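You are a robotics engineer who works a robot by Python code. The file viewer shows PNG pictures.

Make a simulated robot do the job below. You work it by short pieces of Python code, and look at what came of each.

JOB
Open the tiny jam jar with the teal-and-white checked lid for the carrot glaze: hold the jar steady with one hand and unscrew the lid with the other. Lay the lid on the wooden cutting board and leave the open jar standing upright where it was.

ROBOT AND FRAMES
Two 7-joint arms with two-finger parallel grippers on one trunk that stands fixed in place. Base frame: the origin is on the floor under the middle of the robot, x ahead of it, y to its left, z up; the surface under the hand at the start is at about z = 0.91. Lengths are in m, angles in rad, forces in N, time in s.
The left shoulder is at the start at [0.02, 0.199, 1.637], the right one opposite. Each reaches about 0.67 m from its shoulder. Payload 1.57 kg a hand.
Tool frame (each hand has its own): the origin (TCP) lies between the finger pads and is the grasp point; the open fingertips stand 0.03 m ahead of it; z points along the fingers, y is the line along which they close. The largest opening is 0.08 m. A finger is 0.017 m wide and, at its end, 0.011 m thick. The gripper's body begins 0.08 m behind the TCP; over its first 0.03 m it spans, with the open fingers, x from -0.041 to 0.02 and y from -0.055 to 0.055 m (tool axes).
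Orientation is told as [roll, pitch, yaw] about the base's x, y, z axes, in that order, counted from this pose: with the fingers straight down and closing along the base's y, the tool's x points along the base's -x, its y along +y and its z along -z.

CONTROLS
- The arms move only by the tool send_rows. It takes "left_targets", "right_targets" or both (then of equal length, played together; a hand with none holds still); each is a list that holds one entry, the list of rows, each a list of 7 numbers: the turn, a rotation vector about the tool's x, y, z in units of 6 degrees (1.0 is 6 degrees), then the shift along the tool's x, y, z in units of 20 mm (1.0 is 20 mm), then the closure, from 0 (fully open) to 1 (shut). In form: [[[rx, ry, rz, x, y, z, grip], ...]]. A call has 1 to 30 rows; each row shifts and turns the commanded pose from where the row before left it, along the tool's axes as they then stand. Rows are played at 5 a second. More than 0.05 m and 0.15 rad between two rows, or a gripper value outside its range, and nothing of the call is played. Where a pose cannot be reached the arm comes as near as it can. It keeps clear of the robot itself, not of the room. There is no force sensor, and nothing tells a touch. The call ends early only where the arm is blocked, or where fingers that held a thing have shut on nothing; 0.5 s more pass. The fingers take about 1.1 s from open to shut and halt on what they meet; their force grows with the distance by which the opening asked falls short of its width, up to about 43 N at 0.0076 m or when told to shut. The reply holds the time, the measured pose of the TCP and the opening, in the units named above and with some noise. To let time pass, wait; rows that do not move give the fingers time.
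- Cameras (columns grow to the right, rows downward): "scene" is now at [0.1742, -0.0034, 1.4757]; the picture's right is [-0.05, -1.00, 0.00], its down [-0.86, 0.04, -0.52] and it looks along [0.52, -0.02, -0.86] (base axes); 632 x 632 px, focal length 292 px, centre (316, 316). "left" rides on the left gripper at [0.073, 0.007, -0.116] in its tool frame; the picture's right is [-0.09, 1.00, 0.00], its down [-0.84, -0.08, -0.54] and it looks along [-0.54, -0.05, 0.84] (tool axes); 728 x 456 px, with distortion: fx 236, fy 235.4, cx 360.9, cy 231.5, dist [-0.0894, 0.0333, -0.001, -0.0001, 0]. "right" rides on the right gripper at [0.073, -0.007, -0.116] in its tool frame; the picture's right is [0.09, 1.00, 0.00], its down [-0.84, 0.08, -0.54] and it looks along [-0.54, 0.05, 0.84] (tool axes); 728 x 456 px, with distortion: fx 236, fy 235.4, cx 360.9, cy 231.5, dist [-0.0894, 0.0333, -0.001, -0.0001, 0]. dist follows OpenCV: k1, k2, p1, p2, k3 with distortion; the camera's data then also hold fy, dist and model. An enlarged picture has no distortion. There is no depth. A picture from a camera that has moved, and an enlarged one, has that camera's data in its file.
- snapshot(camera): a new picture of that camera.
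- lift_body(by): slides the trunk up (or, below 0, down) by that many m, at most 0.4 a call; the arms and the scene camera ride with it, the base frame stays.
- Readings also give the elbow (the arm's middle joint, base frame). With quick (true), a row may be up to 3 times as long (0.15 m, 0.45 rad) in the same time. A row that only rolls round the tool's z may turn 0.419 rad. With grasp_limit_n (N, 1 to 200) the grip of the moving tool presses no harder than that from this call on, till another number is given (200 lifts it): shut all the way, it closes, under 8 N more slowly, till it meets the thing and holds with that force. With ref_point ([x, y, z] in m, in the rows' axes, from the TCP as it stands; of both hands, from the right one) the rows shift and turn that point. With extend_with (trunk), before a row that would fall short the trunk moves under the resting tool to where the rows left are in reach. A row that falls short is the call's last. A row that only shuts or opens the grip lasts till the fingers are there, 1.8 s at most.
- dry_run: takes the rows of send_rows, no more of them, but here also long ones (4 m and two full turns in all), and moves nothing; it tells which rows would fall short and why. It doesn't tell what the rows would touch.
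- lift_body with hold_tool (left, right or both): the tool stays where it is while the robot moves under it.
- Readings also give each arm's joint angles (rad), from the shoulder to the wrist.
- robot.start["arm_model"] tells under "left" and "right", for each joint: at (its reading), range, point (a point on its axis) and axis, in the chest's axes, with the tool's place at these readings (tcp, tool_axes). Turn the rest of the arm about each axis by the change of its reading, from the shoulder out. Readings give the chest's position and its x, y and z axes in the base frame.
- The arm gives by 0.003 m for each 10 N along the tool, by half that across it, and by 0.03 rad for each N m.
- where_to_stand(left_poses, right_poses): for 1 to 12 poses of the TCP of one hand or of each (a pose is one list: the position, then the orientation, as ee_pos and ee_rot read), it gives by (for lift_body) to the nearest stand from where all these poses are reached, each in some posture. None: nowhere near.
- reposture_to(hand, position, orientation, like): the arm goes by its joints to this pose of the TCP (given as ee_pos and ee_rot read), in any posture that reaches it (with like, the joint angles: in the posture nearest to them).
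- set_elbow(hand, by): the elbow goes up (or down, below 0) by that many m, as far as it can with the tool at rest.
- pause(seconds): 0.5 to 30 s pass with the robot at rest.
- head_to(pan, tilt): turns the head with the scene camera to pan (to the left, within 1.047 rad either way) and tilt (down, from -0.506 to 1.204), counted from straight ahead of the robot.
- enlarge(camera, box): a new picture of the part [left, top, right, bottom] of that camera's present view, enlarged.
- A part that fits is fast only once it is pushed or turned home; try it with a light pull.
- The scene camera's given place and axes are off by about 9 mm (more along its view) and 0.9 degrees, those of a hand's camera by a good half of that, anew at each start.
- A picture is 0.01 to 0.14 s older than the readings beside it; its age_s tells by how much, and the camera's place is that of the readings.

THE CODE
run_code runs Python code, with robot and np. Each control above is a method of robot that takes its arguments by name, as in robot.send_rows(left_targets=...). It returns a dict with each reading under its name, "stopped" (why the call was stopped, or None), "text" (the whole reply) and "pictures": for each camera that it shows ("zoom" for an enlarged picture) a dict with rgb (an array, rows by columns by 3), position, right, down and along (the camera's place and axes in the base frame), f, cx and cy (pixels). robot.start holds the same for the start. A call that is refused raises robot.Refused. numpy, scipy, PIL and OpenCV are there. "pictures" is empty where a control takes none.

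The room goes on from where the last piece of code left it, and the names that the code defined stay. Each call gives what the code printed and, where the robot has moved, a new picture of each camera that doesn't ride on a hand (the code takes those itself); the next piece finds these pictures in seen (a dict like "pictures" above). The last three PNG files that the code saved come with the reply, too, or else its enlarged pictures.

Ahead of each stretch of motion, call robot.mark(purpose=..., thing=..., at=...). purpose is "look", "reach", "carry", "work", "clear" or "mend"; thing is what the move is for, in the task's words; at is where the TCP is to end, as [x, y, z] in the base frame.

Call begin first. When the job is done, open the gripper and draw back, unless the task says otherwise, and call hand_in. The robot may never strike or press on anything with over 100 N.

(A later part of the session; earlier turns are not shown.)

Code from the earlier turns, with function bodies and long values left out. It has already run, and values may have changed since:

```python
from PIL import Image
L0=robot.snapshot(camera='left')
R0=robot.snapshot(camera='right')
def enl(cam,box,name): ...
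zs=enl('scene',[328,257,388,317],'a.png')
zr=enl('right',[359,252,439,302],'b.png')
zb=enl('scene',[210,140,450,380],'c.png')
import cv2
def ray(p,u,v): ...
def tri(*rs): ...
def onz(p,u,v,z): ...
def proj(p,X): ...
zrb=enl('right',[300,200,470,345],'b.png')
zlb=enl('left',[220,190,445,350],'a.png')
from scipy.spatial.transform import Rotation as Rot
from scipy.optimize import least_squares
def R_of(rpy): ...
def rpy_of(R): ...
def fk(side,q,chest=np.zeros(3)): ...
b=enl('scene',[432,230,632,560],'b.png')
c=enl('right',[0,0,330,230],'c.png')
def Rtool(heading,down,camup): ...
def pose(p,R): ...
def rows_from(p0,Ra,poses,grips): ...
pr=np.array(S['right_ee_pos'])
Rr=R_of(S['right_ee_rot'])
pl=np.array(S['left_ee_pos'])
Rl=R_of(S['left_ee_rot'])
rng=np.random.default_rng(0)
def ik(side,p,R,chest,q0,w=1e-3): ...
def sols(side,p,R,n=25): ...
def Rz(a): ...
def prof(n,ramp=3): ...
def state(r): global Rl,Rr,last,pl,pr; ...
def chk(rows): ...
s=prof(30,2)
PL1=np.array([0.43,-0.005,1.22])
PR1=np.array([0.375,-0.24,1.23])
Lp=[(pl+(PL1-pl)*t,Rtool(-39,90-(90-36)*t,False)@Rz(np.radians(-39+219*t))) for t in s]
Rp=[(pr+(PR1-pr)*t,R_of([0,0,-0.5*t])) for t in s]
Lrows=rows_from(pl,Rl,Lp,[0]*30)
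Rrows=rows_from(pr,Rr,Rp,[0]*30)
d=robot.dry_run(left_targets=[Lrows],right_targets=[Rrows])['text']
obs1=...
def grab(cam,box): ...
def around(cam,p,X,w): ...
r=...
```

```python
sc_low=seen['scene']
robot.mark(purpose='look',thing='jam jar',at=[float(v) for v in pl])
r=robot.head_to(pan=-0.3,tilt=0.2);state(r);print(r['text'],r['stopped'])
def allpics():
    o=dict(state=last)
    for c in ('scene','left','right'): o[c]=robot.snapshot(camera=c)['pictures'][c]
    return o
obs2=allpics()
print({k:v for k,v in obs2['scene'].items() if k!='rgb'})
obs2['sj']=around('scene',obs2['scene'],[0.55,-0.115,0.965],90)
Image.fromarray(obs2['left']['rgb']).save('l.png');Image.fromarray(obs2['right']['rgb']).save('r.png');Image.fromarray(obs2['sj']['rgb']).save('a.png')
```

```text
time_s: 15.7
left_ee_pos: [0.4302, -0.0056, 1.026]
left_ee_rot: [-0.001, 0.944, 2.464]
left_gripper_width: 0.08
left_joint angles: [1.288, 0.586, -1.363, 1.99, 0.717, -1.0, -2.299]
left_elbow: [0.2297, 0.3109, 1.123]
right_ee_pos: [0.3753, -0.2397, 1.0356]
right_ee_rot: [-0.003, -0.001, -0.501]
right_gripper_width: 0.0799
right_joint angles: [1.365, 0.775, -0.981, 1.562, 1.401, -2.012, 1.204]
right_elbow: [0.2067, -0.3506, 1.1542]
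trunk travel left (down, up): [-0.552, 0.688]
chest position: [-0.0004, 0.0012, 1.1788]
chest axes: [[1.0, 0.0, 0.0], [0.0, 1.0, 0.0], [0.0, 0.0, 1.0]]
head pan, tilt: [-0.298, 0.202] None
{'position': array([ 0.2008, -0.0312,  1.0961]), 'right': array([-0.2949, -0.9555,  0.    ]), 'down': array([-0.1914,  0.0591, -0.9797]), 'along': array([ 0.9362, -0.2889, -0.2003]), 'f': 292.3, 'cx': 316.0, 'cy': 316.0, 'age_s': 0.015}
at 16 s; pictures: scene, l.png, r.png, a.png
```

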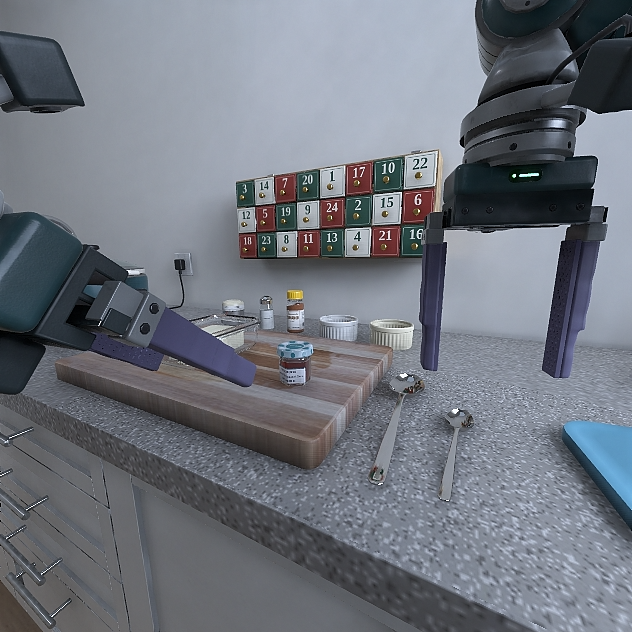

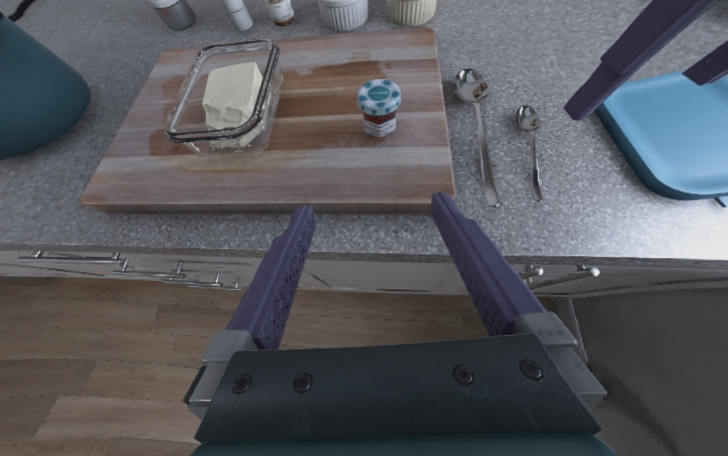

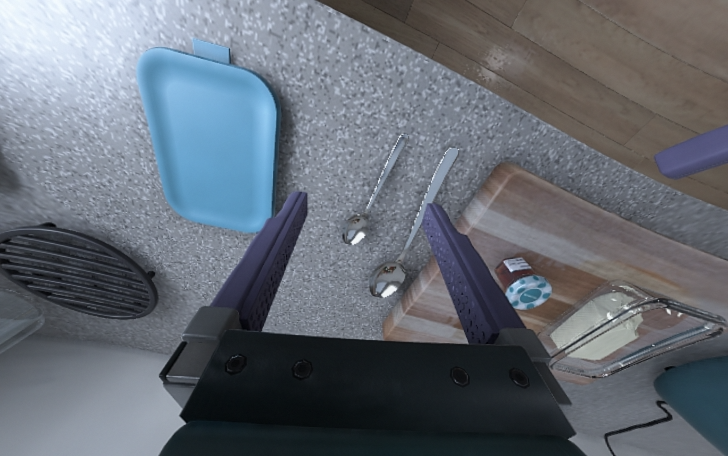

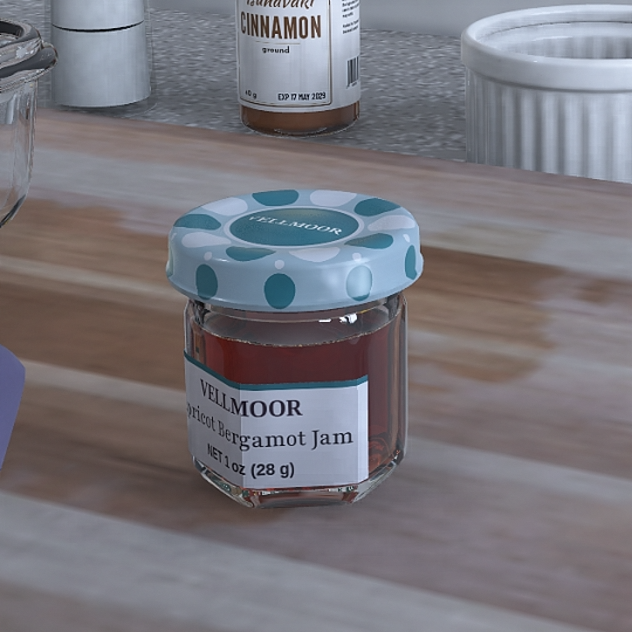

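```python
obs2['lj']=around('left',obs2['left'],[0.545,-0.115,0.97],130)
obs2['rj']=around('right',obs2['right'],[0.545,-0.115,0.97],130)
obs2['lb']=grab('left',[280,20,650,252])
obs2['rb']=grab('right',[250,70,620,302])
obs2['sb']=grab('scene',[270,320,570,620])
obs2['sl']=grab('scene',[130,290,320,480])
obs2['sr']=grab('scene',[410,210,610,410])
for k,n in (('lj','a'),('rj','b'),('sl','c')): Image.fromarray(obs2[k]['rgb']).save(n+'.png')
```

```text
at 16 s; pictures: a.png, b.png, c.png
```

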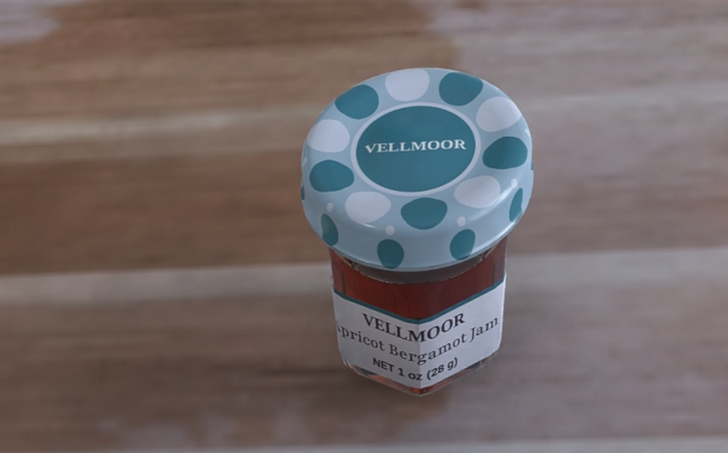

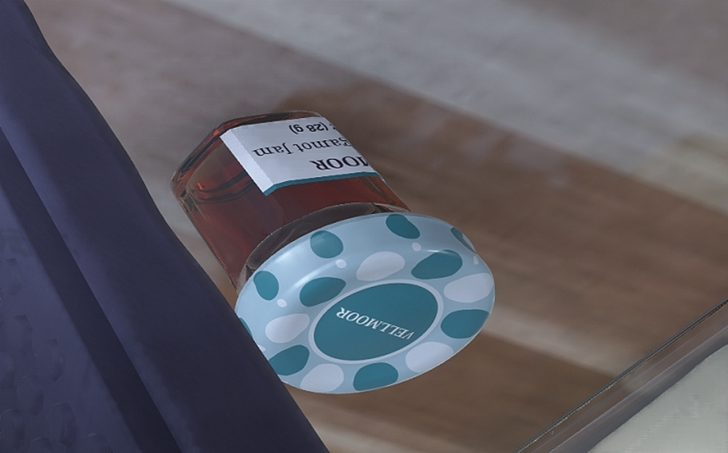

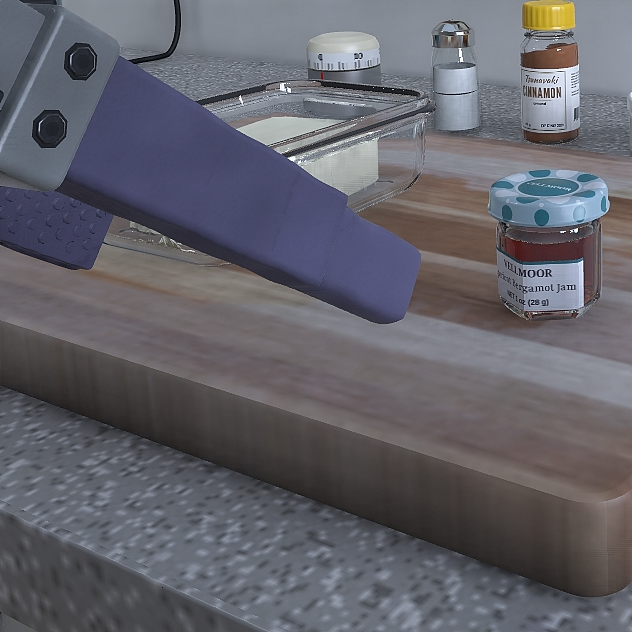

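```python
views=[('scene','s0',robot.start['pictures']['scene']),('scene','s0',zb),('scene','s0',b),
 ('left','l0',L0['pictures']['left']),('left','l0',zlb),('right','r0',R0['pictures']['right']),('right','r0',zrb),('right','r0',c),
 ('left','l1',obs1['left']),('left','l1',obs1['lb']),('right','r1',obs1['right']),('right','r1',obs1['rb']),
 ('left','l2',obs2['left']),('left','l2',obs2['lb']),('right','r2',obs2['right']),('right','r2',obs2['rb']),
 ('scene','s2',obs2['scene']),('scene','s2',obs2['sb']),('scene','s1',sc_low)]
res=0.001;X0,Y0,NX,NY=0.0,-0.7,1000,1000
gx,gy=np.meshgrid(X0+res*np.arange(NX),Y0+res*np.arange(NY))
G=np.stack([gx.ravel(),gy.ravel(),np.full(gx.size,0.91)],1)
def proj(p,X):
    X=np.atleast_2d(X)-p['position']
    z=X@p['along'];x=X@p['right']/z;y=X@p['down']/z
    if 'dist' in p:
        k1,k2,p1,p2,k3=p['dist'];r2=x*x+y*y;k=1+k1*r2+k2*r2*r2
        x,y=x*k+2*p1*x*y+p2*(r2+2*x*x),y*k+p1*(r2+2*y*y)+2*p2*x*y
        return np.stack([p['cx']+p['f']*x,p['cy']+p['fy']*y],1)
    return np.stack([p['cx']+p['f']*x,p['cy']+p['f']*y],1)
sift=cv2.SIFT_create(contrastThreshold=0.015)
feats=[]
oncounter=(G[:,0]*0.734-G[:,1]*0.68>0.33)
for cam,pid,p in views:
    uv=proj(p,G)-0.5;H,W=p['rgb'].shape[:2]
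    ok=((G-p['position'])@p['along']>0.02)&(uv[:,0]>3)&(uv[:,0]<W-4)&(uv[:,1]>3)&(uv[:,1]<H-4)&oncounter
    uv[~ok]=-10
    im=cv2.remap(cv2.cvtColor(p['rgb'],cv2.COLOR_RGB2GRAY),uv[:,0].reshape(NY,NX).astype('f4'),uv[:,1].reshape(NY,NX).astype('f4'),cv2.INTER_CUBIC)
    k,dsc=sift.detectAndCompute(im,cv2.erode(ok.reshape(NY,NX).astype('u1'),np.ones((9,9),'u1')))
    feats.append((np.array([a.pt for a in k]),dsc))
pairs=[]
bf=cv2.BFMatcher()
for i in range(len(views)):
    for j in range(i+1,len(views)):
        if views[i][1]==views[j][1] or feats[i][1] is None or feats[j][1] is None: continue
        D=np.linalg.norm(feats[i][0][:,None].astype('f4')-feats[j][0][None].astype('f4'),axis=2)<35
        m=bf.knnMatch(feats[i][1],feats[j][1],k=2,mask=D.astype('u1'))
        m=[a[0] for a in m if len(a)==2 and a[0].distance<0.7*a[1].distance]
        if len(m)<20: continue
        A=feats[i][0][[a.queryIdx for a in m]];B=feats[j][0][[a.trainIdx for a in m]]
        Hm,inl=cv2.findHomography(A,B,cv2.RANSAC,1.2);inl=inl[:,0]>0
        if inl.sum()<20: continue
        sel=rng.permutation(np.where(inl)[0])[:40]
        w=lambda A:np.c_[X0+res*A[:,0],Y0+res*A[:,1],np.full(len(A),0.91)]
        pairs.append((i,j,proj(views[i][2],w(A[sel])),proj(views[j][2],w(B[sel]))))
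        print(views[i][1],views[j][1],inl.sum(),end='; ')
```

```text
s0 l0 50; s0 l0 98; s0 r0 411; s0 r0 129; s0 r0 272; s0 l1 141; s0 l1 182; s0 r1 574; s0 r1 123; s0 l2 311; s0 l2 188; s0 r2 450; s0 r2 151; s0 s2 243; s0 s2 145; s0 s1 104; s0 l0 571; s0 r0 33; s0 r0 321; s0 r0 23; s0 l1 47; s0 l1 509; s0 r1 66; s0 r1 550; s0 l2 71; s0 l2 204; s0 r2 129; s0 r2 188; s0 s2 187; s0 s2 186; s0 s1 119; s0 l0 428; s0 r0 201; s0 r0 262; s0 r0 553; s0 l1 36; s0 l1 989; s0 r1 269; s0 r1 643; s0 l2 132; s0 l2 643; s0 r2 479; s0 r2 362; s0 s2 332; s0 s2 520; s0 s1 160; l0 r0 174; l0 l1 191; l0 r1 170; l0 l2 88; l0 r2 48; l0 s2 24; l0 r0 295; l0 r0 35; l0 l1 56; l0 l1 1280; l0 r1 66; l0 r1 1061; l0 l2 192; l0 l2 491; l0 r2 257; l0 r2 232; l0 s2 174; l0 s2 229; l0 s1 129; r0 l1 329; r0 l1 32; r0 r1 981; r0 r1 32; r0 l2 225; r0 l2 54; r0 r2 448; r0 r2 60; r0 s2 88; r0 s2 42; r0 l1 340; r0 r1 80; r0 r1 429; r0 l2 32; r0 l2 220; r0 r2 106; r0 r2 182; r0 s2 85; r0 s2 166; r0 s1 60; r0 l1 115; r0 r1 223; r0 r1 72; r0 l2 40; r0 l2 154; r0 r2 356; r0 r2 87; r0 s2 79; r0 s2 74; l1 r1 404; l1 r1 29; l1 l2 368; l1 l2 30; l1 r2 106; l1 r2 37; l1 s2 56; l1 r1 159; l1 r1 995; l1 l2 235; l1 l2 924; l1 r2 413; l1 r2 359; l1 s2 245; l1 s2 513; l1 s1 109; r1 l2 569; r1 l2 168; r1 r2 779; r1 r2 192; r1 s2 165; r1 s2 126; r1 s1 107; r1 l2 155; r1 l2 513; r1 r2 304; r1 r2 391; r1 s2 247; r1 s2 337; r1 s1 146; l2 r2 457; l2 r2 205; l2 s2 232; l2 s2 145; l2 s1 115; l2 r2 402; l2 r2 406; l2 s2 280; l2 s2 492; l2 s1 134; r2 s2 334; r2 s2 275; r2 s1 218; r2 s2 257; r2 s2 334; r2 s1 164; s2 s1 183; s2 s1 132;
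at 16 s; pictures: none, as the robot has not moved
```

```python
cams=['scene','left','right'];pids=sorted({v[1] for v in views})
def cdirs(p,uv):
    uv=np.atleast_2d(np.array(uv,float))
    if 'dist' in p:
        K=np.array([[p['f'],0,p['cx']],[0,p['fy'],p['cy']],[0,0,1]])
        xy=cv2.undistortPointsIter(uv[:,None],K,np.array(p['dist']),None,None,(3,50,1e-9))[:,0] if hasattr(cv2,'undistortPointsIter') else cv2.undistortPoints(uv[:,None],K,np.array(p['dist']))[:,0]
    else: xy=(uv-[p['cx'],p['cy']])/p['f']
    d=np.c_[xy,np.ones(len(xy))];return d/np.linalg.norm(d,axis=1)[:,None]
def campose(p,e):
    C=np.stack([p['right'],p['down'],p['along']],1)
    return p['position']+C@e[:3],C@Rot.from_rotvec(e[3:]).as_matrix()
PD=[(i,j,cdirs(views[i][2],a_),cdirs(views[j][2],b_)) for i,j,a_,b_ in pairs]
man={'lid':[('scene','s0',zs,(316,262)),('right','r0',zr,(364,295)),('left','l1',obs1['lj'],(458,184)),('right','r1',obs1['rj'],(371,268)),('left','l2',obs2['lj'],(415.5,148)),('right','r2',obs2['rj'],(376,322)),('scene','s2',obs2['sj'],(294,227))],
 'ltr':[('scene','s0',zs,(352,403)),('right','r0',zr,(334,174)),('right','r1',obs1['rj'],(302,190)),('left','l2',obs2['lj'],(505,276)),('right','r2',obs2['rj'],(267,196)),('scene','s2',obs2['sj'],(367,375))]}
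MD={k:[(c_,pid,p,cdirs(p,uv)[0]) for c_,pid,p,uv in v] for k,v in man.items()}
def unpack(x): return {c_:x[6*i:6*i+6] for i,c_ in enumerate(cams)},x[18],{k:x[19+6*i:25+6*i] for i,k in enumerate(pids)}
def resid(x,out=False):
    E,zc,N=unpack(x);R_=[]
    CP=[campose(p,E[c_]+N[pid]) for c_,pid,p in views]
    for i,j,da,db in PD:
        P=[]
        for k,dd in ((i,da),(j,db)):
            o,C=CP[k];d=dd@C.T;P.append(o[:2]+d[:,:2]*((zc-o[2])/d[:,2])[:,None])
        R_.append((P[0]-P[1]).ravel()/0.002)
    if out: print('plane rms',np.sqrt(np.mean(np.concatenate(R_)**2))*0.002)
    for k,v in MD.items():
        rs=[]
        for c_,pid,p,dd in v:
            o,C=campose(p,E[c_]+N[pid]);rs.append((o,C@dd))
        X,e=tri(*rs)
        if out: print(k,X,e)
        R_+= [np.cross(X-o,d)/0.0003 for o,d in rs]
    for c_ in cams: R_.append(E[c_]/(np.array([.005,.005,.008,.009,.009,.009])*(1 if c_=='scene' else .6)))
    for k in pids: R_.append(N[k]/np.array([.0005]*3+[.001]*3))
    return np.concatenate(R_)
x0=np.zeros(19+6*len(pids));x0[18]=0.91
sol=least_squares(resid,x0,x_scale=0.001,loss='soft_l1',f_scale=2,max_nfev=25)
resid(sol.x,True);E,zc,N=unpack(sol.x);print(E,zc);print(N)
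```

```text
plane rms 0.0021901508046675276
lid [ 0.5446 -0.1196  0.9907] [0.0002, 0.0012, 0.001, 0.0002, 0.0003, 0.0003, 0.0003]
ltr [ 0.5268 -0.1274  0.9688] [0.0002, 0.0007, 0.0006, 0.0012, 0.0006, 0.0007]
{'scene': array([ 0.0077, -0.005 ,  0.0122, -0.0004,  0.0083,  0.0064]), 'left': array([-0.0057, -0.003 ,  0.0004, -0.0045, -0.0137,  0.0053]), 'right': array([ 0.0021, -0.0009, -0.0004,  0.0002, -0.0029, -0.0117])} 0.9165387836341802
{'l0': array([-0.0006, -0.0001,  0.0023,  0.0032, -0.0014, -0.001 ]), 'l1': array([-0.0005, -0.0002,  0.0001, -0.0051,  0.0027,  0.0022]), 'l2': array([ 0.0015,  0.0001, -0.0039,  0.    , -0.0008, -0.0004]), 'r0': array([ 0.0007,  0.003 ,  0.0037,  0.0001, -0.004 , -0.0022]), 'r1': array([-0.0001, -0.0008, -0.    ,  0.0001,  0.001 ,  0.0004]), 'r2': array([-0.0005, -0.0004, -0.0039, -0.0003,  0.0009,  0.0009]), 's0': array([ 0.0002,  0.0008,  0.0032, -0.0019,  0.0008, -0.0013]), 's1': array([ 0.0005, -0.0011, -0.0042,  0.0013,  0.0008, -0.    ]), 's2': array([-0.0008,  0.0001,  0.0001,  0.0003, -0.0019,  0.0015])}
at 16 s; pictures: none, as the robot has not moved
```

```python
def pairres(x):
    E,zc,N=unpack(x);CP=[campose(p,E[c_]+N[pid]) for c_,pid,p in views];o_=[]
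    for i,j,da,db in PD:
        P=[]
        for k,dd in ((i,da),(j,db)):
            o,C=CP[k];d=dd@C.T;P.append(o[:2]+d[:,:2]*((zc-o[2])/d[:,2])[:,None])
        o_.append(np.sqrt(np.mean((P[0]-P[1])**2)))
    return np.array(o_)
pr_=pairres(sol.x);print(np.sort(pr_)[::8],[(views[PD[k][0]][1],views[PD[k][1]][1],round(pr_[k],4)) for k in np.argsort(-pr_)[:10]])
PD=[p for p,e in zip(PD,pr_) if e<3*np.median(pr_)]
sol=least_squares(resid,x0,x_scale=0.001,max_nfev=25)
print(sol.status,sol.nfev,sol.cost)
resid(sol.x,True);E,zc,N=unpack(sol.x);print(E,zc);print(N)
```

```text
[0.0001 0.0002 0.0002 0.0002 0.0003 0.0003 0.0003 0.0004 0.0004 0.0004
 0.0005 0.0005 0.0006 0.0006 0.0008 0.0009 0.0018 0.0062] [('l1', 'r1', np.float64(0.0119)), ('l1', 'l2', np.float64(0.0112)), ('s0', 'r0', np.float64(0.0099)), ('s0', 'r0', np.float64(0.0095)), ('s0', 'r1', np.float64(0.0093)), ('s0', 'l1', np.float64(0.0062)), ('l0', 'l1', np.float64(0.0061)), ('s0', 'l1', np.float64(0.0056)), ('r0', 'l2', np.float64(0.0051)), ('r0', 'r1', np.float64(0.0048))]
4 5 133.41170826094097
plane rms 0.00028586110355023327
lid [ 0.5482 -0.1227  0.9871] [0.0002, 0.0001, 0.0001, 0.0002, 0.0, 0.0001, 0.0001]
ltr [ 0.5304 -0.1305  0.9645] [0.0003, 0.0003, 0.0003, 0.0011, 0.0004, 0.0004]
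{'scene': array([ 0.0078, -0.0017,  0.01  ,  0.002 ,  0.0106,  0.01  ]), 'left': array([-0.0049, -0.003 , -0.0021, -0.0041, -0.0151,  0.0108]), 'right': array([-0.0028, -0.002 , -0.0028, -0.0039, -0.0033, -0.0056])} 0.9105507758011038
{'l0': array([-0.0002, -0.0003,  0.0002, -0.    , -0.0006, -0.0002]), 'l1': array([ 0.0002,  0.0005,  0.0002, -0.0009,  0.0006,  0.0008]), 'l2': array([-0.0002, -0.0003, -0.0004,  0.0007, -0.0004, -0.0002]), 'r0': array([-0.0005,  0.0006,  0.0002, -0.0004, -0.0003, -0.0008]), 'r1': array([ 0.0002, -0.    , -0.    , -0.    ,  0.0003,  0.0002]), 'r2': array([ 0.0002, -0.0006, -0.0002,  0.0003, -0.0001,  0.0004]), 's0': array([ 0.0002, -0.0003, -0.0005,  0.0002, -0.    , -0.    ]), 's1': array([-0.    ,  0.0002,  0.0002, -0.0001,  0.0001, -0.    ]), 's2': array([-0.0001,  0.    ,  0.0004, -0.0001,  0.0001,  0.0002])}
at 16 s; pictures: none, as the robot has not moved
```

```python
def cor(p,cam,pid=None):
    o,C=campose(p,E[cam]+(N[pid] if pid else 0));q=dict(p);q.update(position=o,right=C[:,0],down=C[:,1],along=C[:,2]);return q
sj=cor(obs2['sj'],'scene','s2');lj=cor(obs2['lj'],'left','l2');rj=cor(obs2['rj'],'right','r2');zsc=cor(zs,'scene','s0');lj1=cor(obs1['lj'],'left','l1')
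C0=np.array([0.5482,-0.1227])
def polar(X): d=X[:2]-C0;return round(np.linalg.norm(d),4),round(np.degrees(np.arctan2(d[1],d[0])),1),round(X[2],4)
for nm,rs in (('label top mid',[ray(sj,240,383),ray(lj,418,314),ray(zsc,241,393)]),('label bot mid',[ray(sj,243,489),ray(lj,420,389)]),('label top right',[ray(sj,367,375),ray(lj,505,276),ray(zsc,352,403)]),('label bot right',[ray(sj,367,479),ray(lj,499,350),ray(rj,220,137)])):
    X,e=tri(*rs);print(nm,polar(X),e)
def circ(c,r,z,n=72,a0=0): a=np.radians(a0)+np.linspace(0,2*np.pi,n+1);return np.c_[c[0]+r*np.cos(a),c[1]+r*np.sin(a),np.full(n+1,z)]
def draw(p,curves,name):
    im=p['rgb'].copy()
    for k,cv_ in enumerate(curves):
        uv=proj(p,cv_)-0.5
        cv2.polylines(im,[(uv*16).astype('i4')],False,[(255,0,0),(0,255,0),(255,255,0),(0,255,255)][k%4],1,cv2.LINE_AA,4)
    if name: Image.fromarray(im).save(name)
    return im
def fingers(p,R,w):
    out=[]
    for sg in (1,-1):
        for yy in (w/2,w/2+0.011):
            out.append(p+np.array([[-.0085,sg*yy,0],[-.0085,sg*yy,.03],[.0085,sg*yy,.03],[.0085,sg*yy,0]])@R.T)
    return out
model=[circ(C0,0.021,0.9871),circ(C0,0.0232,0.977),circ(C0,0.0215,0.9645,6,139),circ(C0,0.0195,0.940,6,139)]
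draw(sj,model,'a.png');draw(lj,model,'b.png')
i1=draw(cor(obs2['sl'],'scene','s2'),fingers(pl,Rl,0.08),None);i2=draw(cor(obs2['sr'],'scene','s2'),fingers(pr,Rr,0.08),None)
Image.fromarray(np.hstack([i1,i2])).save('c.png')
```

```text
label top mid (np.float64(0.02), np.float64(136.7), np.float64(0.9653)) [0.0004, 0.0008, 0.0007]
label bot mid (np.float64(0.0197), np.float64(136.9), np.float64(0.9456)) [0.0, 0.0]
label top right (np.float64(0.0199), np.float64(-157.7), np.float64(0.9646)) [0.0006, 0.0008, 0.0002]
label bot right (np.float64(0.0191), np.float64(-156.8), np.float64(0.9451)) [0.0006, 0.0014, 0.0008]
at 16 s; pictures: a.png, b.png, c.png
```

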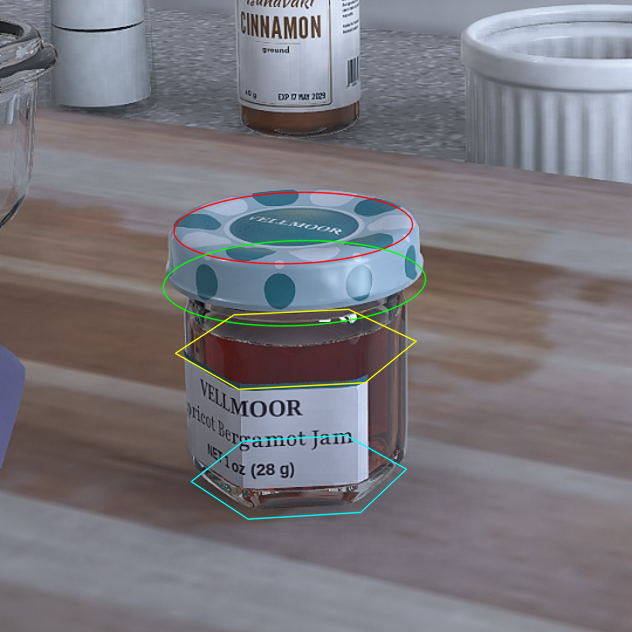

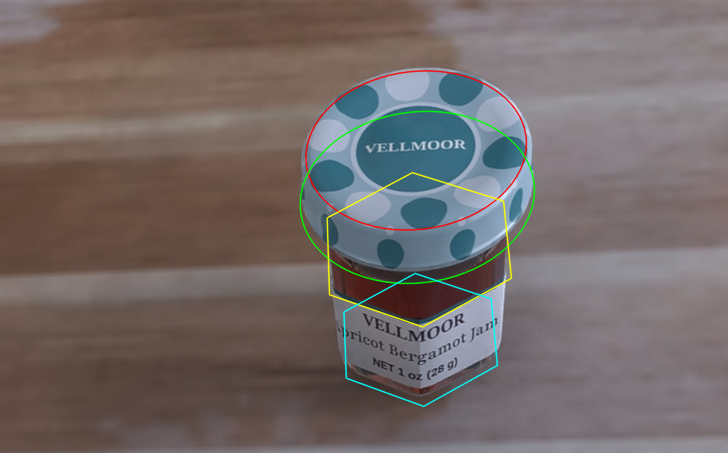

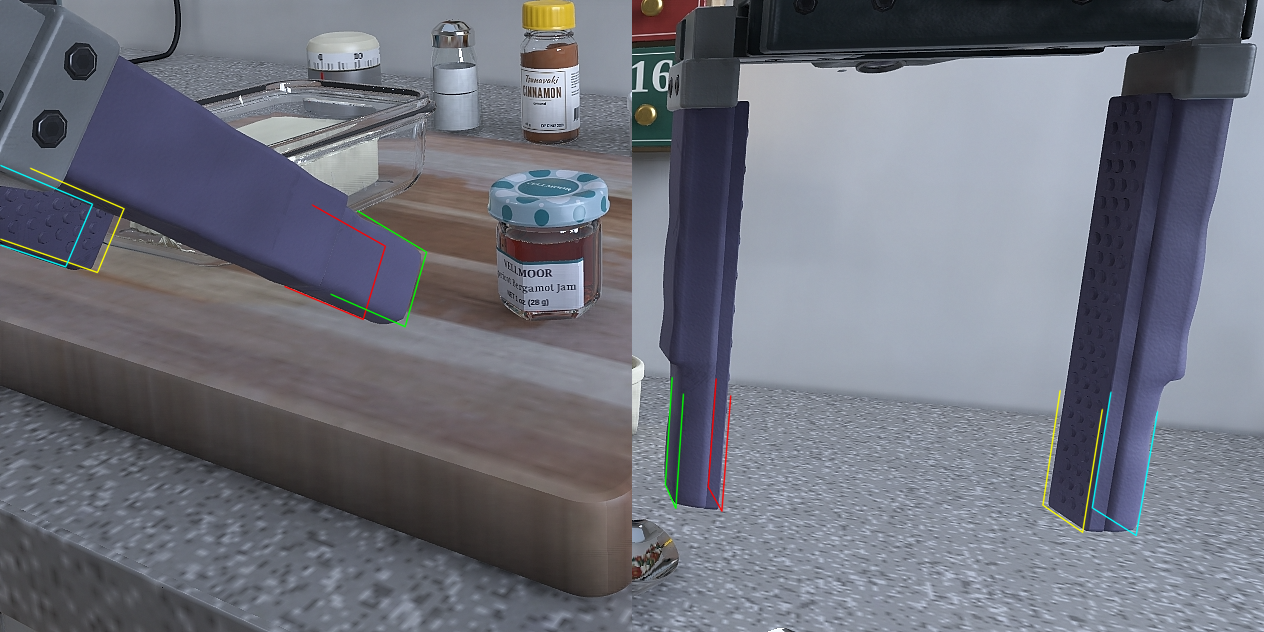

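```python
def box(p,R,x0,x1,y0,y1,z0,z1):
    a=np.array([[x0,y0,z0],[x1,y0,z0],[x1,y1,z0],[x0,y1,z0],[x0,y0,z0],[x0,y0,z1],[x1,y0,z1],[x1,y0,z0],[x1,y0,z1],[x1,y1,z1],[x1,y1,z0],[x1,y1,z1],[x0,y1,z1],[x0,y1,z0],[x0,y1,z1],[x0,y0,z1]])
    return p+a@R.T
def cambox(pic): return box(pic['position'],np.stack([pic['right'],pic['down'],pic['along']],1),-.021,.021,-.021,.021,-.028,0.0)
s2=cor(obs2['scene'],'scene','s2')
zz=cor(grab('scene',[0,0,420,420]),'scene','s2')
i1=draw(zz,[cambox(obs2['left']),box(pl,Rl,-.041,.02,-.055,.055,-.11,-.08)],None)
st1=obs1['state']
i2=draw(cor(obs1['sl'],'scene','s0'),[cambox(obs1['left']),box(np.array(st1['left_ee_pos']),R_of(st1['left_ee_rot']),-.041,.02,-.055,.055,-.11,-.08)],None)
Image.fromarray(np.hstack([i1,i2])).save('a.png')
# board height by photo-consistency, and a top view
def ortho(p,z,x0=0.38,x1=0.68,y0=-0.28,y1=0.02,res=0.0005):
    X,Y=np.meshgrid(np.arange(x1,x0,-res),np.arange(y1,y0,-res),indexing='ij')
    uv=proj(p,np.c_[X.ravel(),Y.ravel(),np.full(X.size,z)])-0.5
    return cv2.remap(p['rgb'],uv[:,0].reshape(X.shape).astype('f4'),uv[:,1].reshape(X.shape).astype('f4'),cv2.INTER_LINEAR)
zbc=cor(zb,'scene','s0');lb2=cor(obs2['lb'],'left','l2');rb1=cor(obs1['rb'],'right','r1')
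for z in np.arange(0.934,0.947,0.001):
    ims=[cv2.cvtColor(ortho(p,z,0.47,0.54,-0.11,-0.07),cv2.COLOR_RGB2GRAY).astype('f4') for p in (cor(obs1['lb'],'left','l1'),lb2,s2,rb1)]
    ims=[cv2.GaussianBlur(a_,(0,0),3)-cv2.GaussianBlur(a_,(0,0),12) for a_ in ims]
    print(round(z,3),np.corrcoef([a_.ravel() for a_ in ims])[[0,0,1,1],[1,2,2,3]].round(3))
Image.fromarray(np.hstack([ortho(zbc,0.9405),ortho(lb2,0.9405)])).save('b.png')
```

```text
0.934 [ 0.719 -0.003  0.179  0.372]
0.935 [0.779 0.109 0.322 0.441]
0.936 [0.834 0.229 0.458 0.531]
0.937 [0.884 0.394 0.616 0.624]
0.938 [0.926 0.572 0.746 0.702]
0.939 [0.958 0.791 0.879 0.75 ]
0.94 [0.977 0.95  0.959 0.775]
0.941 [0.981 0.954 0.949 0.787]
0.942 [0.968 0.78  0.845 0.777]
0.943 [0.943 0.521 0.684 0.744]
0.944 [0.903 0.283 0.51  0.705]
0.945 [0.85  0.131 0.365 0.654]
0.946 [0.79  0.045 0.243 0.573]
at 16 s; pictures: a.png, b.png
```

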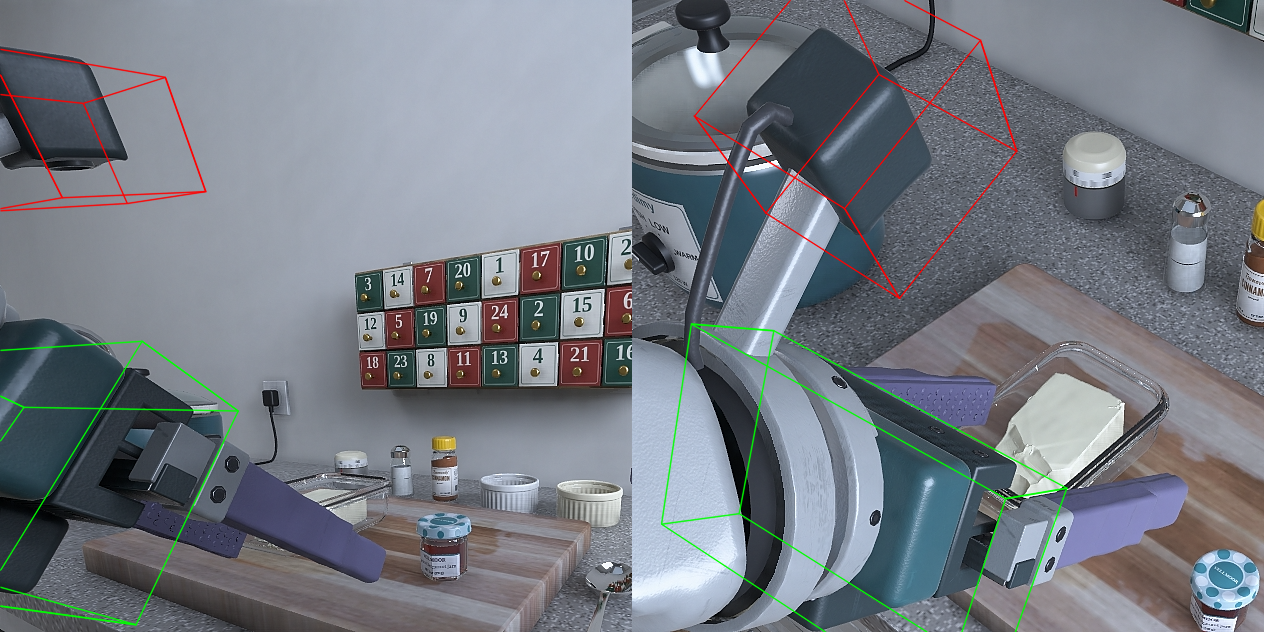

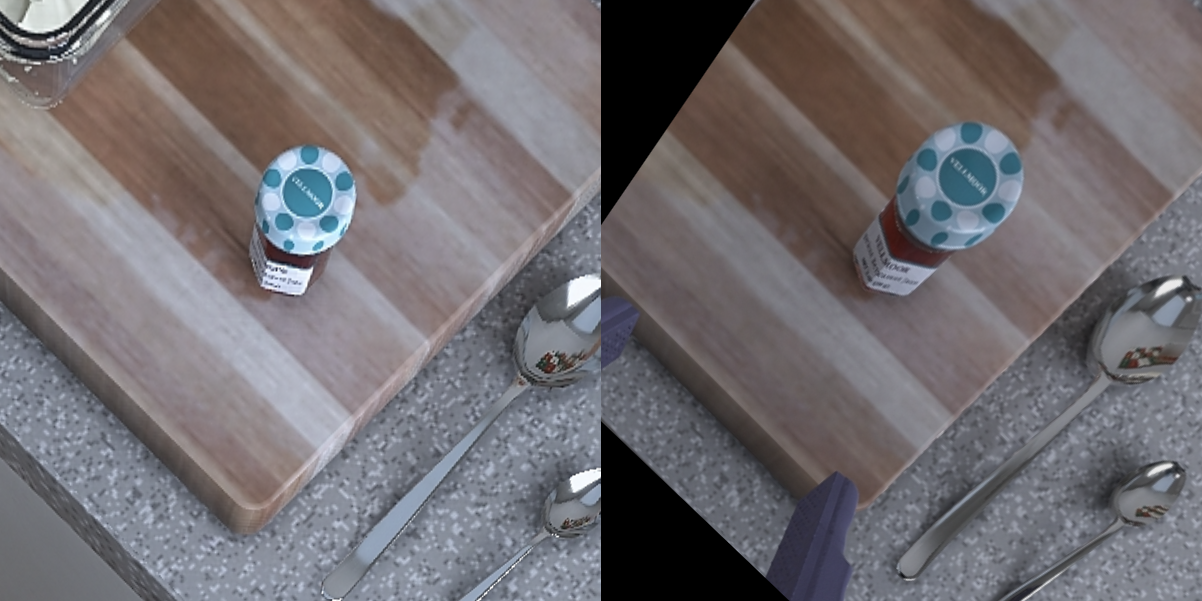

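```python
ZB=0.9405
def bez(P,t):
    P=[np.array(p,float) for p in P]
    while len(P)>1: P=[a_+(b_-a_)*t for a_,b_ in zip(P[:-1],P[1:])]
    return P[0]
def slerp(Ra,Rb,t): return Ra@Rot.from_rotvec(Rot.from_matrix(Ra.T@Rb).as_rotvec()*t).as_matrix()
def go(L=None,R=None,**kw):
    a={}
    if L is not None: a['left_targets']=[L];print('L',chk(L))
    if R is not None: a['right_targets']=[R];print('R',chk(R))
    d=robot.dry_run(**a)['text']
    if not d.startswith('every'): print('NOT RUN:',d);return False
    r=robot.send_rows(**a,**kw);state(r);print(r['text'],'\nstopped:',r['stopped']);return not r['stopped']
RG=Rtool(-41.5,14,True);PG=np.array([C0[0],C0[1],ZB+0.016])-0.015*RG[:,2]
s=prof(14,3)
Lp=[(bez([pl,PG-0.06*RG[:,2],PG],t),slerp(Rl,RG,min(1,t/0.85))) for t in s]
robot.mark(purpose='reach',thing='jam jar',at=[float(v) for v in PG]);print(PG,rpy_of(RG))
go(L=rows_from(pl,Rl,Lp,[float(0.2*t) for t in s]))
obs3=allpics()
p=cor(around('scene',obs3['scene'],[0.535,-0.115,0.965],110),'scene');draw(p,fingers(pl,Rl,last['left_gripper_width']),'a.png')
Image.fromarray(obs3['left']['rgb']).save('l.png')
```

```text
[ 0.5373 -0.1131  0.9601] [0.     1.3265 2.4173]
L (14, np.float64(0.041), np.float64(0.0178))
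time_s: 19.2
left_ee_pos: [0.5354, -0.1137, 0.9589]
left_ee_rot: [-0.008, 1.322, 2.404]
left_gripper_width: 0.0632
left_joint angles: [1.012, -0.009, -1.283, 0.892, 0.087, -0.166, -2.244]
left_elbow: [0.2269, 0.1723, 1.0562]
right_ee_pos: [0.3746, -0.2397, 1.0347]
right_ee_rot: [-0.003, -0.001, -0.501]
right_gripper_width: 0.0799
right_joint angles: [1.365, 0.775, -0.981, 1.562, 1.401, -2.012, 1.204]
right_elbow: [0.2067, -0.3506, 1.1542]
left joints allow a turn about the tool's z of: [2.793, -2.618]
trunk travel left (down, up): [-0.552, 0.688]
chest position: [-0.0004, 0.0012, 1.1788]
chest axes: [[1.0, 0.0, 0.0], [0.0, 1.0, 0.0], [0.0, 0.0, 1.0]]
head pan, tilt: [-0.3, 0.201] 
stopped: None
at 19 s; pictures: scene, a.png, l.png
```

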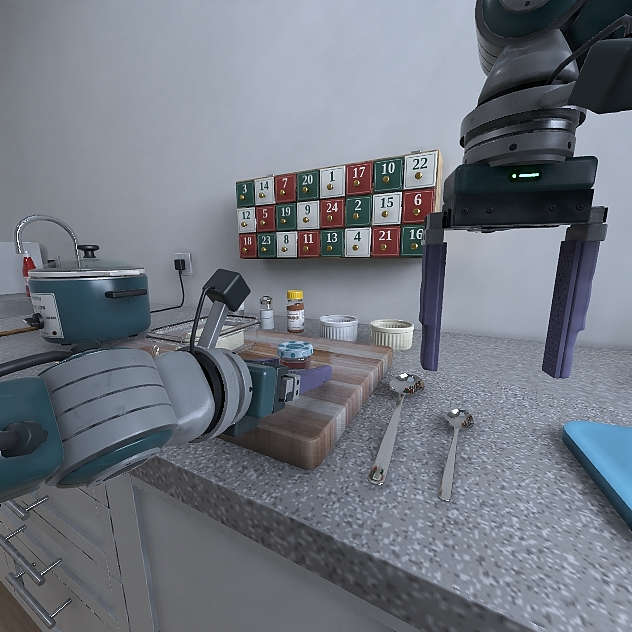

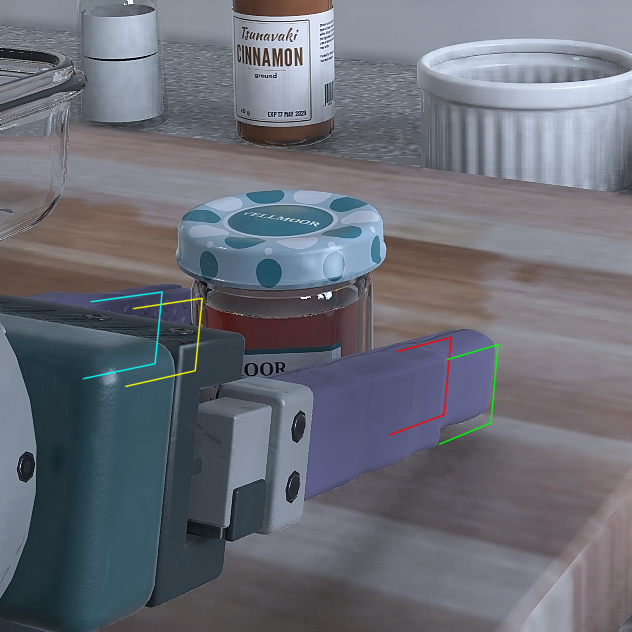

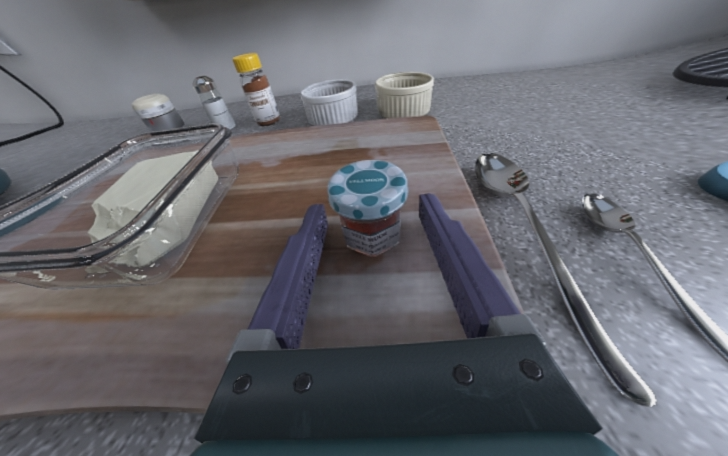

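```python
def lidcentre(p,guess,name=None):
    # centre of the teal disc on the lid: edge points, fitted as a circle in the level plane through the guess
    im=cv2.GaussianBlur(p['rgb'],(0,0),1).astype('f4')[:,:,0]
    c_=np.array(guess,float)
    for it in range(4):
        pts=[]
        for a_ in np.linspace(0,2*np.pi,72,endpoint=False):
            rr=np.linspace(0.0075,0.0145,141) if it==0 else np.linspace(0.0098,0.0122,49)
            P=c_+np.c_[rr*np.cos(a_),rr*np.sin(a_),0*rr];uv=(proj(p,P)-0.5).astype('f4')
            v=cv2.remap(im,uv[:,:1].copy(),uv[:,1:].copy(),cv2.INTER_LINEAR)[:,0]
            pts.append(P[np.argmax(np.gradient(v))][:2])
        pts=np.array(pts)
        s_=least_squares(lambda x:np.linalg.norm(pts-x[:2],axis=1)-x[2],[c_[0],c_[1],0.011],loss='cauchy',f_scale=0.0002,x_scale=0.001)
        c_[:2]=s_.x[:2]
    if name: draw(p,[circ(c_,s_.x[2],c_[2])],name)
    return c_,s_.x[2],float(np.median(abs(s_.fun)))
def avgpic(cam,X,w,n=6):
    full=robot.snapshot(camera=cam)['pictures'][cam]
    ps=[around(cam,cor(full,cam),X,w) for i in range(n)]
    q=dict(ps[-1])
    for k in ('position','right','down','along'): q[k]=np.mean([a_[k] for a_ in ps],0)
    print(cam,'pose scatter',np.std([a_['position'] for a_ in ps],0))
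    return cor(q,cam)
LID0=np.array([C0[0],C0[1],0.9871])
for nm,p in (('lj',lj),('zs',zsc),('rj',rj)): print(nm,lidcentre(p,LID0))
p=avgpic('left',[C0[0],C0[1],0.97],200,3)
c3=lidcentre(p,LID0,'a.png');print(c3,Rl.T@(c3[0]-pl))
print(robot.snapshot(camera='left')['text'])
```

```text
lj (array([ 0.5481, -0.1227,  0.9871]), np.float64(0.011363467826019446), 4.026704709363723e-05)
zs (array([ 0.5482, -0.1228,  0.9871]), np.float64(0.011386153215463312), 4.293392581225866e-05)
rj (array([ 0.5482, -0.1228,  0.9871]), np.float64(0.01138644293574343), 4.1754995002459515e-05)
left pose scatter [0. 0. 0.]
(array([ 0.5472, -0.1224,  0.9871]), np.float64(0.011335231961489407), 3.16710473084042e-05) [ 0.0309 -0.0015  0.0072]
taken
at 19 s; pictures: a.png
```

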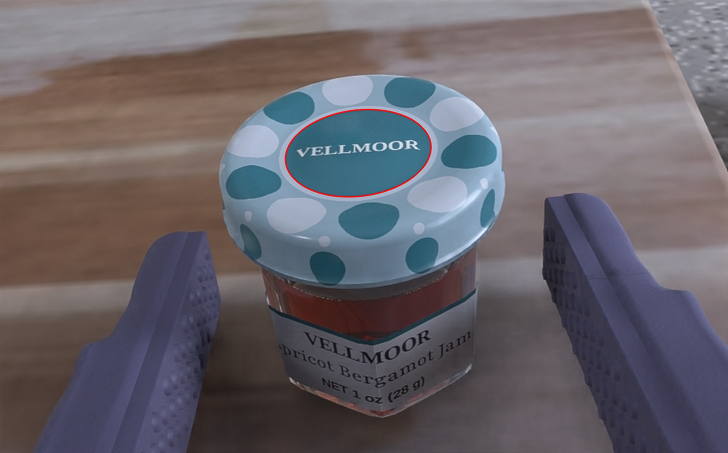

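```python
go(L=[[0,0,0,0,-0.0015/0.02,0,0.4],[0,0,0,0,0,0,1.0]])
obs4=allpics()
p=avgpic('left',[C0[0],C0[1],0.97],200,1)
c4=lidcentre(p,LID0,'a.png');print(c4,Rl.T@(c4[0]-pl))
p=avgpic('scene',[C0[0],C0[1],0.965],100,1);print(lidcentre(p,LID0,'b.png'))
p=avgpic('right',[C0[0],C0[1],0.965],130,1);print(lidcentre(p,LID0,'c.png'))
```

```text
L (2, np.float64(0.0), np.float64(0.0015))
time_s: 20.2
left_ee_pos: [0.5367, -0.1125, 0.9605]
left_ee_rot: [-0.01, 1.322, 2.404]
left_gripper_width: 0.0366
left_joint angles: [1.018, -0.005, -1.288, 0.885, 0.093, -0.157, -2.241]
left_elbow: [0.2279, 0.1708, 1.0607]
right_ee_pos: [0.3746, -0.2396, 1.0347]
right_ee_rot: [-0.003, -0.001, -0.501]
right_gripper_width: 0.0799
right_joint angles: [1.365, 0.775, -0.981, 1.562, 1.401, -2.012, 1.204]
right_elbow: [0.2067, -0.3506, 1.1542]
left joints allow a turn about the tool's z of: [2.793, -2.793]
trunk travel left (down, up): [-0.552, 0.688]
chest position: [-0.0004, 0.0012, 1.1788]
chest axes: [[1.0, 0.0, 0.0001], [0.0, 1.0, 0.0], [-0.0001, 0.0, 1.0]]
head pan, tilt: [-0.3, 0.201] 
stopped: None
left pose scatter [0. 0. 0.]
(array([ 0.5475, -0.1221,  0.9871]), np.float64(0.011418586401120562), 3.094250233436763e-05) [ 0.0293 -0.0001  0.0074]
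scene pose scatter [0. 0. 0.]
(array([ 0.5491, -0.1218,  0.9871]), np.float64(0.011354636087418695), 7.491126296224962e-05)
right pose scatter [0. 0. 0.]
(array([ 0.5499, -0.122 ,  0.9871]), np.float64(0.01139928498780012), 4.133229744893857e-05)
at 20 s; pictures: scene, a.png, b.png, c.png
```

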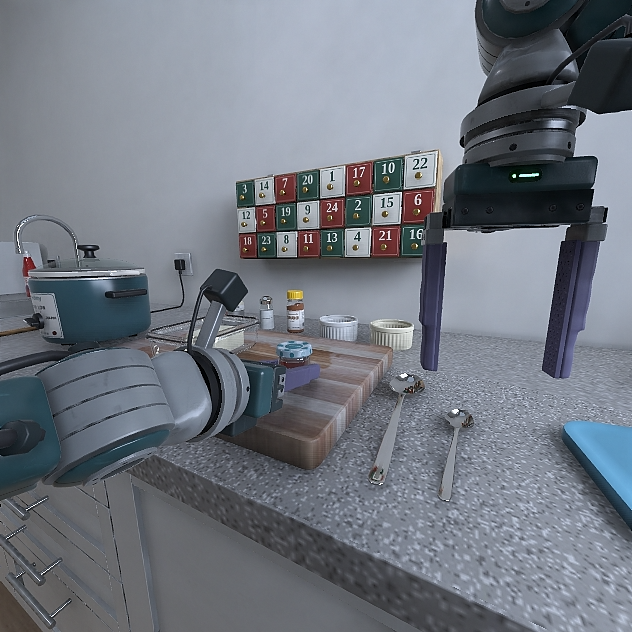

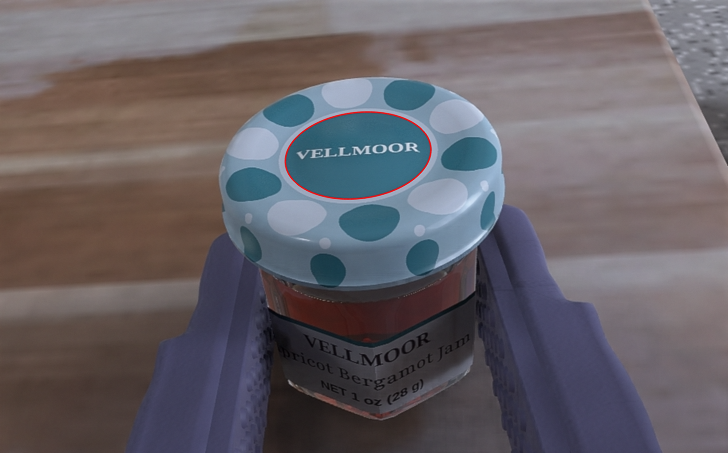

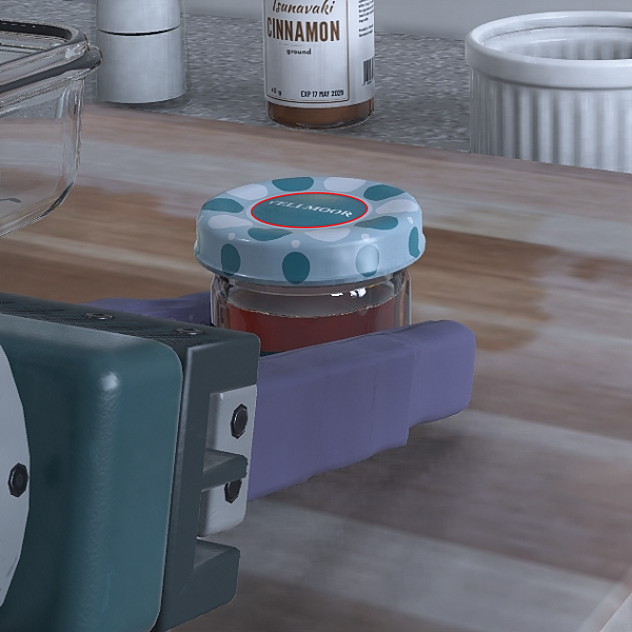

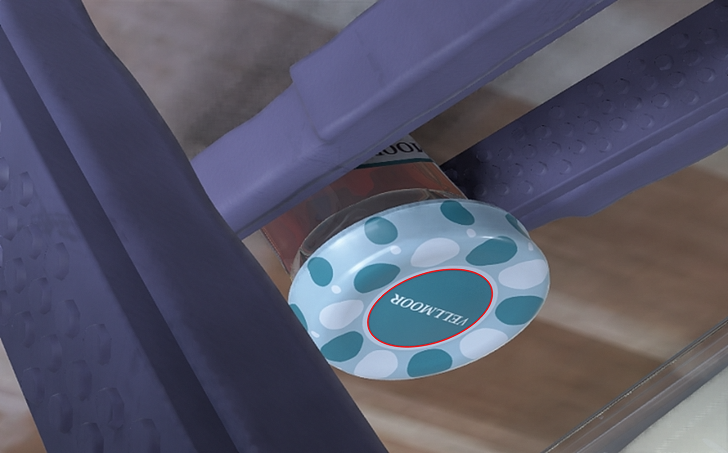

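```python
PGm=np.array([0.5367,-0.1125,0.960]);RGm=Rl.copy()
lid_in_L=RGm.T@(np.array([0.5482,-0.1225,0.9871])-PGm);up_in_L=RGm.T@np.array([0,0,1.])
HOLD=np.array([0.43,-0.12,0.999])
RH=Rz(np.radians(-20))@RGm;PH=HOLD-RH@lid_in_L
s=prof(14,3)
Lp=[(bez([PGm,PGm+[-0.005,0,0.018],PH+[0.04,0,0.002],PH],t),slerp(RGm,RH,t*t*(3-2*t))) for t in s]
PR2=HOLD+[0,0,0.05];YAW0=-1.95
Rp=[(bez([pr,pr+[0.01,0.01,0.018],PR2],t),R_of([0,0,-0.501+(YAW0+0.501)*t])) for t in s]
ch=np.array(last['chest position'])
q,e=ik('right',*Rp[-1],ch,np.array(last['right_joint angles']));print(q,e)
q,e=ik('left',*Lp[-1],ch,np.array(last['left_joint angles']));print(q,e)
robot.mark(purpose='carry',thing='jam jar',at=[float(v) for v in PH])
go(L=rows_from(PGm,RGm,Lp,[1.0]*14),R=rows_from(pr,Rr,Rp,[float(0.22*t) for t in s]))
def measure(guess):
    out={};rs=[]
    for cam,w,nm in (('left',200,'a.png'),('scene',150,'b.png'),('right',200,'c.png')):
        p=avgpic(cam,guess,w,1);c_,rad,e=lidcentre(p,guess,nm)
        X=p['position']+(c_-p['position'])*0.01138/rad
        out[cam]=(p,X);rs.append((p['position'],(X-p['position'])/np.linalg.norm(X-p['position'])))
        print(cam,'on plane',c_,'by size',X,round(e,5))
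    X,e=tri(*rs);print('tri',X,e)
    print('in left',Rl.T@(out['left'][1]-pl),'in right',Rr.T@(out['right'][1]-pr),'tri in right',Rr.T@(X-pr))
    return out
print('pred',pl+Rl@lid_in_L,Rl@up_in_L)
m5=measure(pl+Rl@lid_in_L)
```

```text
[ 1.492   0.2359 -0.9863  1.0406  1.1906 -2.0071  2.6463] 1.8737466296154497e-06
[ 1.0818  0.3806 -1.5423  1.5435  0.2061 -0.1441 -2.2085] 1.418087031858557e-06
L (14, np.float64(0.047), np.float64(0.0133))
R (14, np.float64(0.132), np.float64(0.0181))
time_s: 23.6
left_ee_pos: [0.4256, -0.1067, 0.975]
left_ee_rot: [-0.021, 1.327, 2.052]
left_gripper_width: 0.0362
left_joint angles: [1.072, 0.386, -1.524, 1.552, 0.239, -0.15, -2.253]
left_elbow: [0.2231, 0.266, 1.0679]
right_ee_pos: [0.4329, -0.1207, 1.051]
right_ee_rot: [0.0, 0.01, -1.945]
right_gripper_width: 0.0635
right_joint angles: [1.609, 0.286, -1.236, 1.028, 1.424, -1.878, 2.674]
right_elbow: [0.2579, -0.2448, 1.195]
left joints allow a turn about the tool's z of: [2.793, -5.061]
right joints allow a turn about the tool's z of: [0.349, -0.349]
trunk travel left (down, up): [-0.552, 0.688]
chest position: [0.0014, -0.0006, 1.1773]
chest axes: [[1.0, 0.0, 0.0008], [0.0, 1.0, 0.0], [-0.0008, 0.0, 1.0]]
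head pan, tilt: [-0.3, 0.201] 
stopped: None
pred [ 0.433  -0.1199  1.0022] [-0.0047  0.0032  1.    ]
left pose scatter [0. 0. 0.]
left on plane [ 0.4363 -0.117   1.0022] by size [ 0.437  -0.1182  1.0013] 0.00066
scene pose scatter [0. 0. 0.]
scene on plane [ 0.4312 -0.119   1.0022] by size [ 0.4553 -0.1274  0.9921] 0.00046
right pose scatter [0. 0. 0.]
right on plane [ 0.4302 -0.1226  1.0022] by size [ 0.4288 -0.1274  0.9916] 0.00058
tri [ 0.4332 -0.1195  1.0025] [0.004, 0.0011, 0.0039]
in left [ 0.0292 -0.0046  0.0087] in right [-0.0083 -0.0013  0.0594] tri in right [ 0.0007 -0.0002  0.0485]
at 24 s; pictures: scene, a.png, b.png, c.png
```

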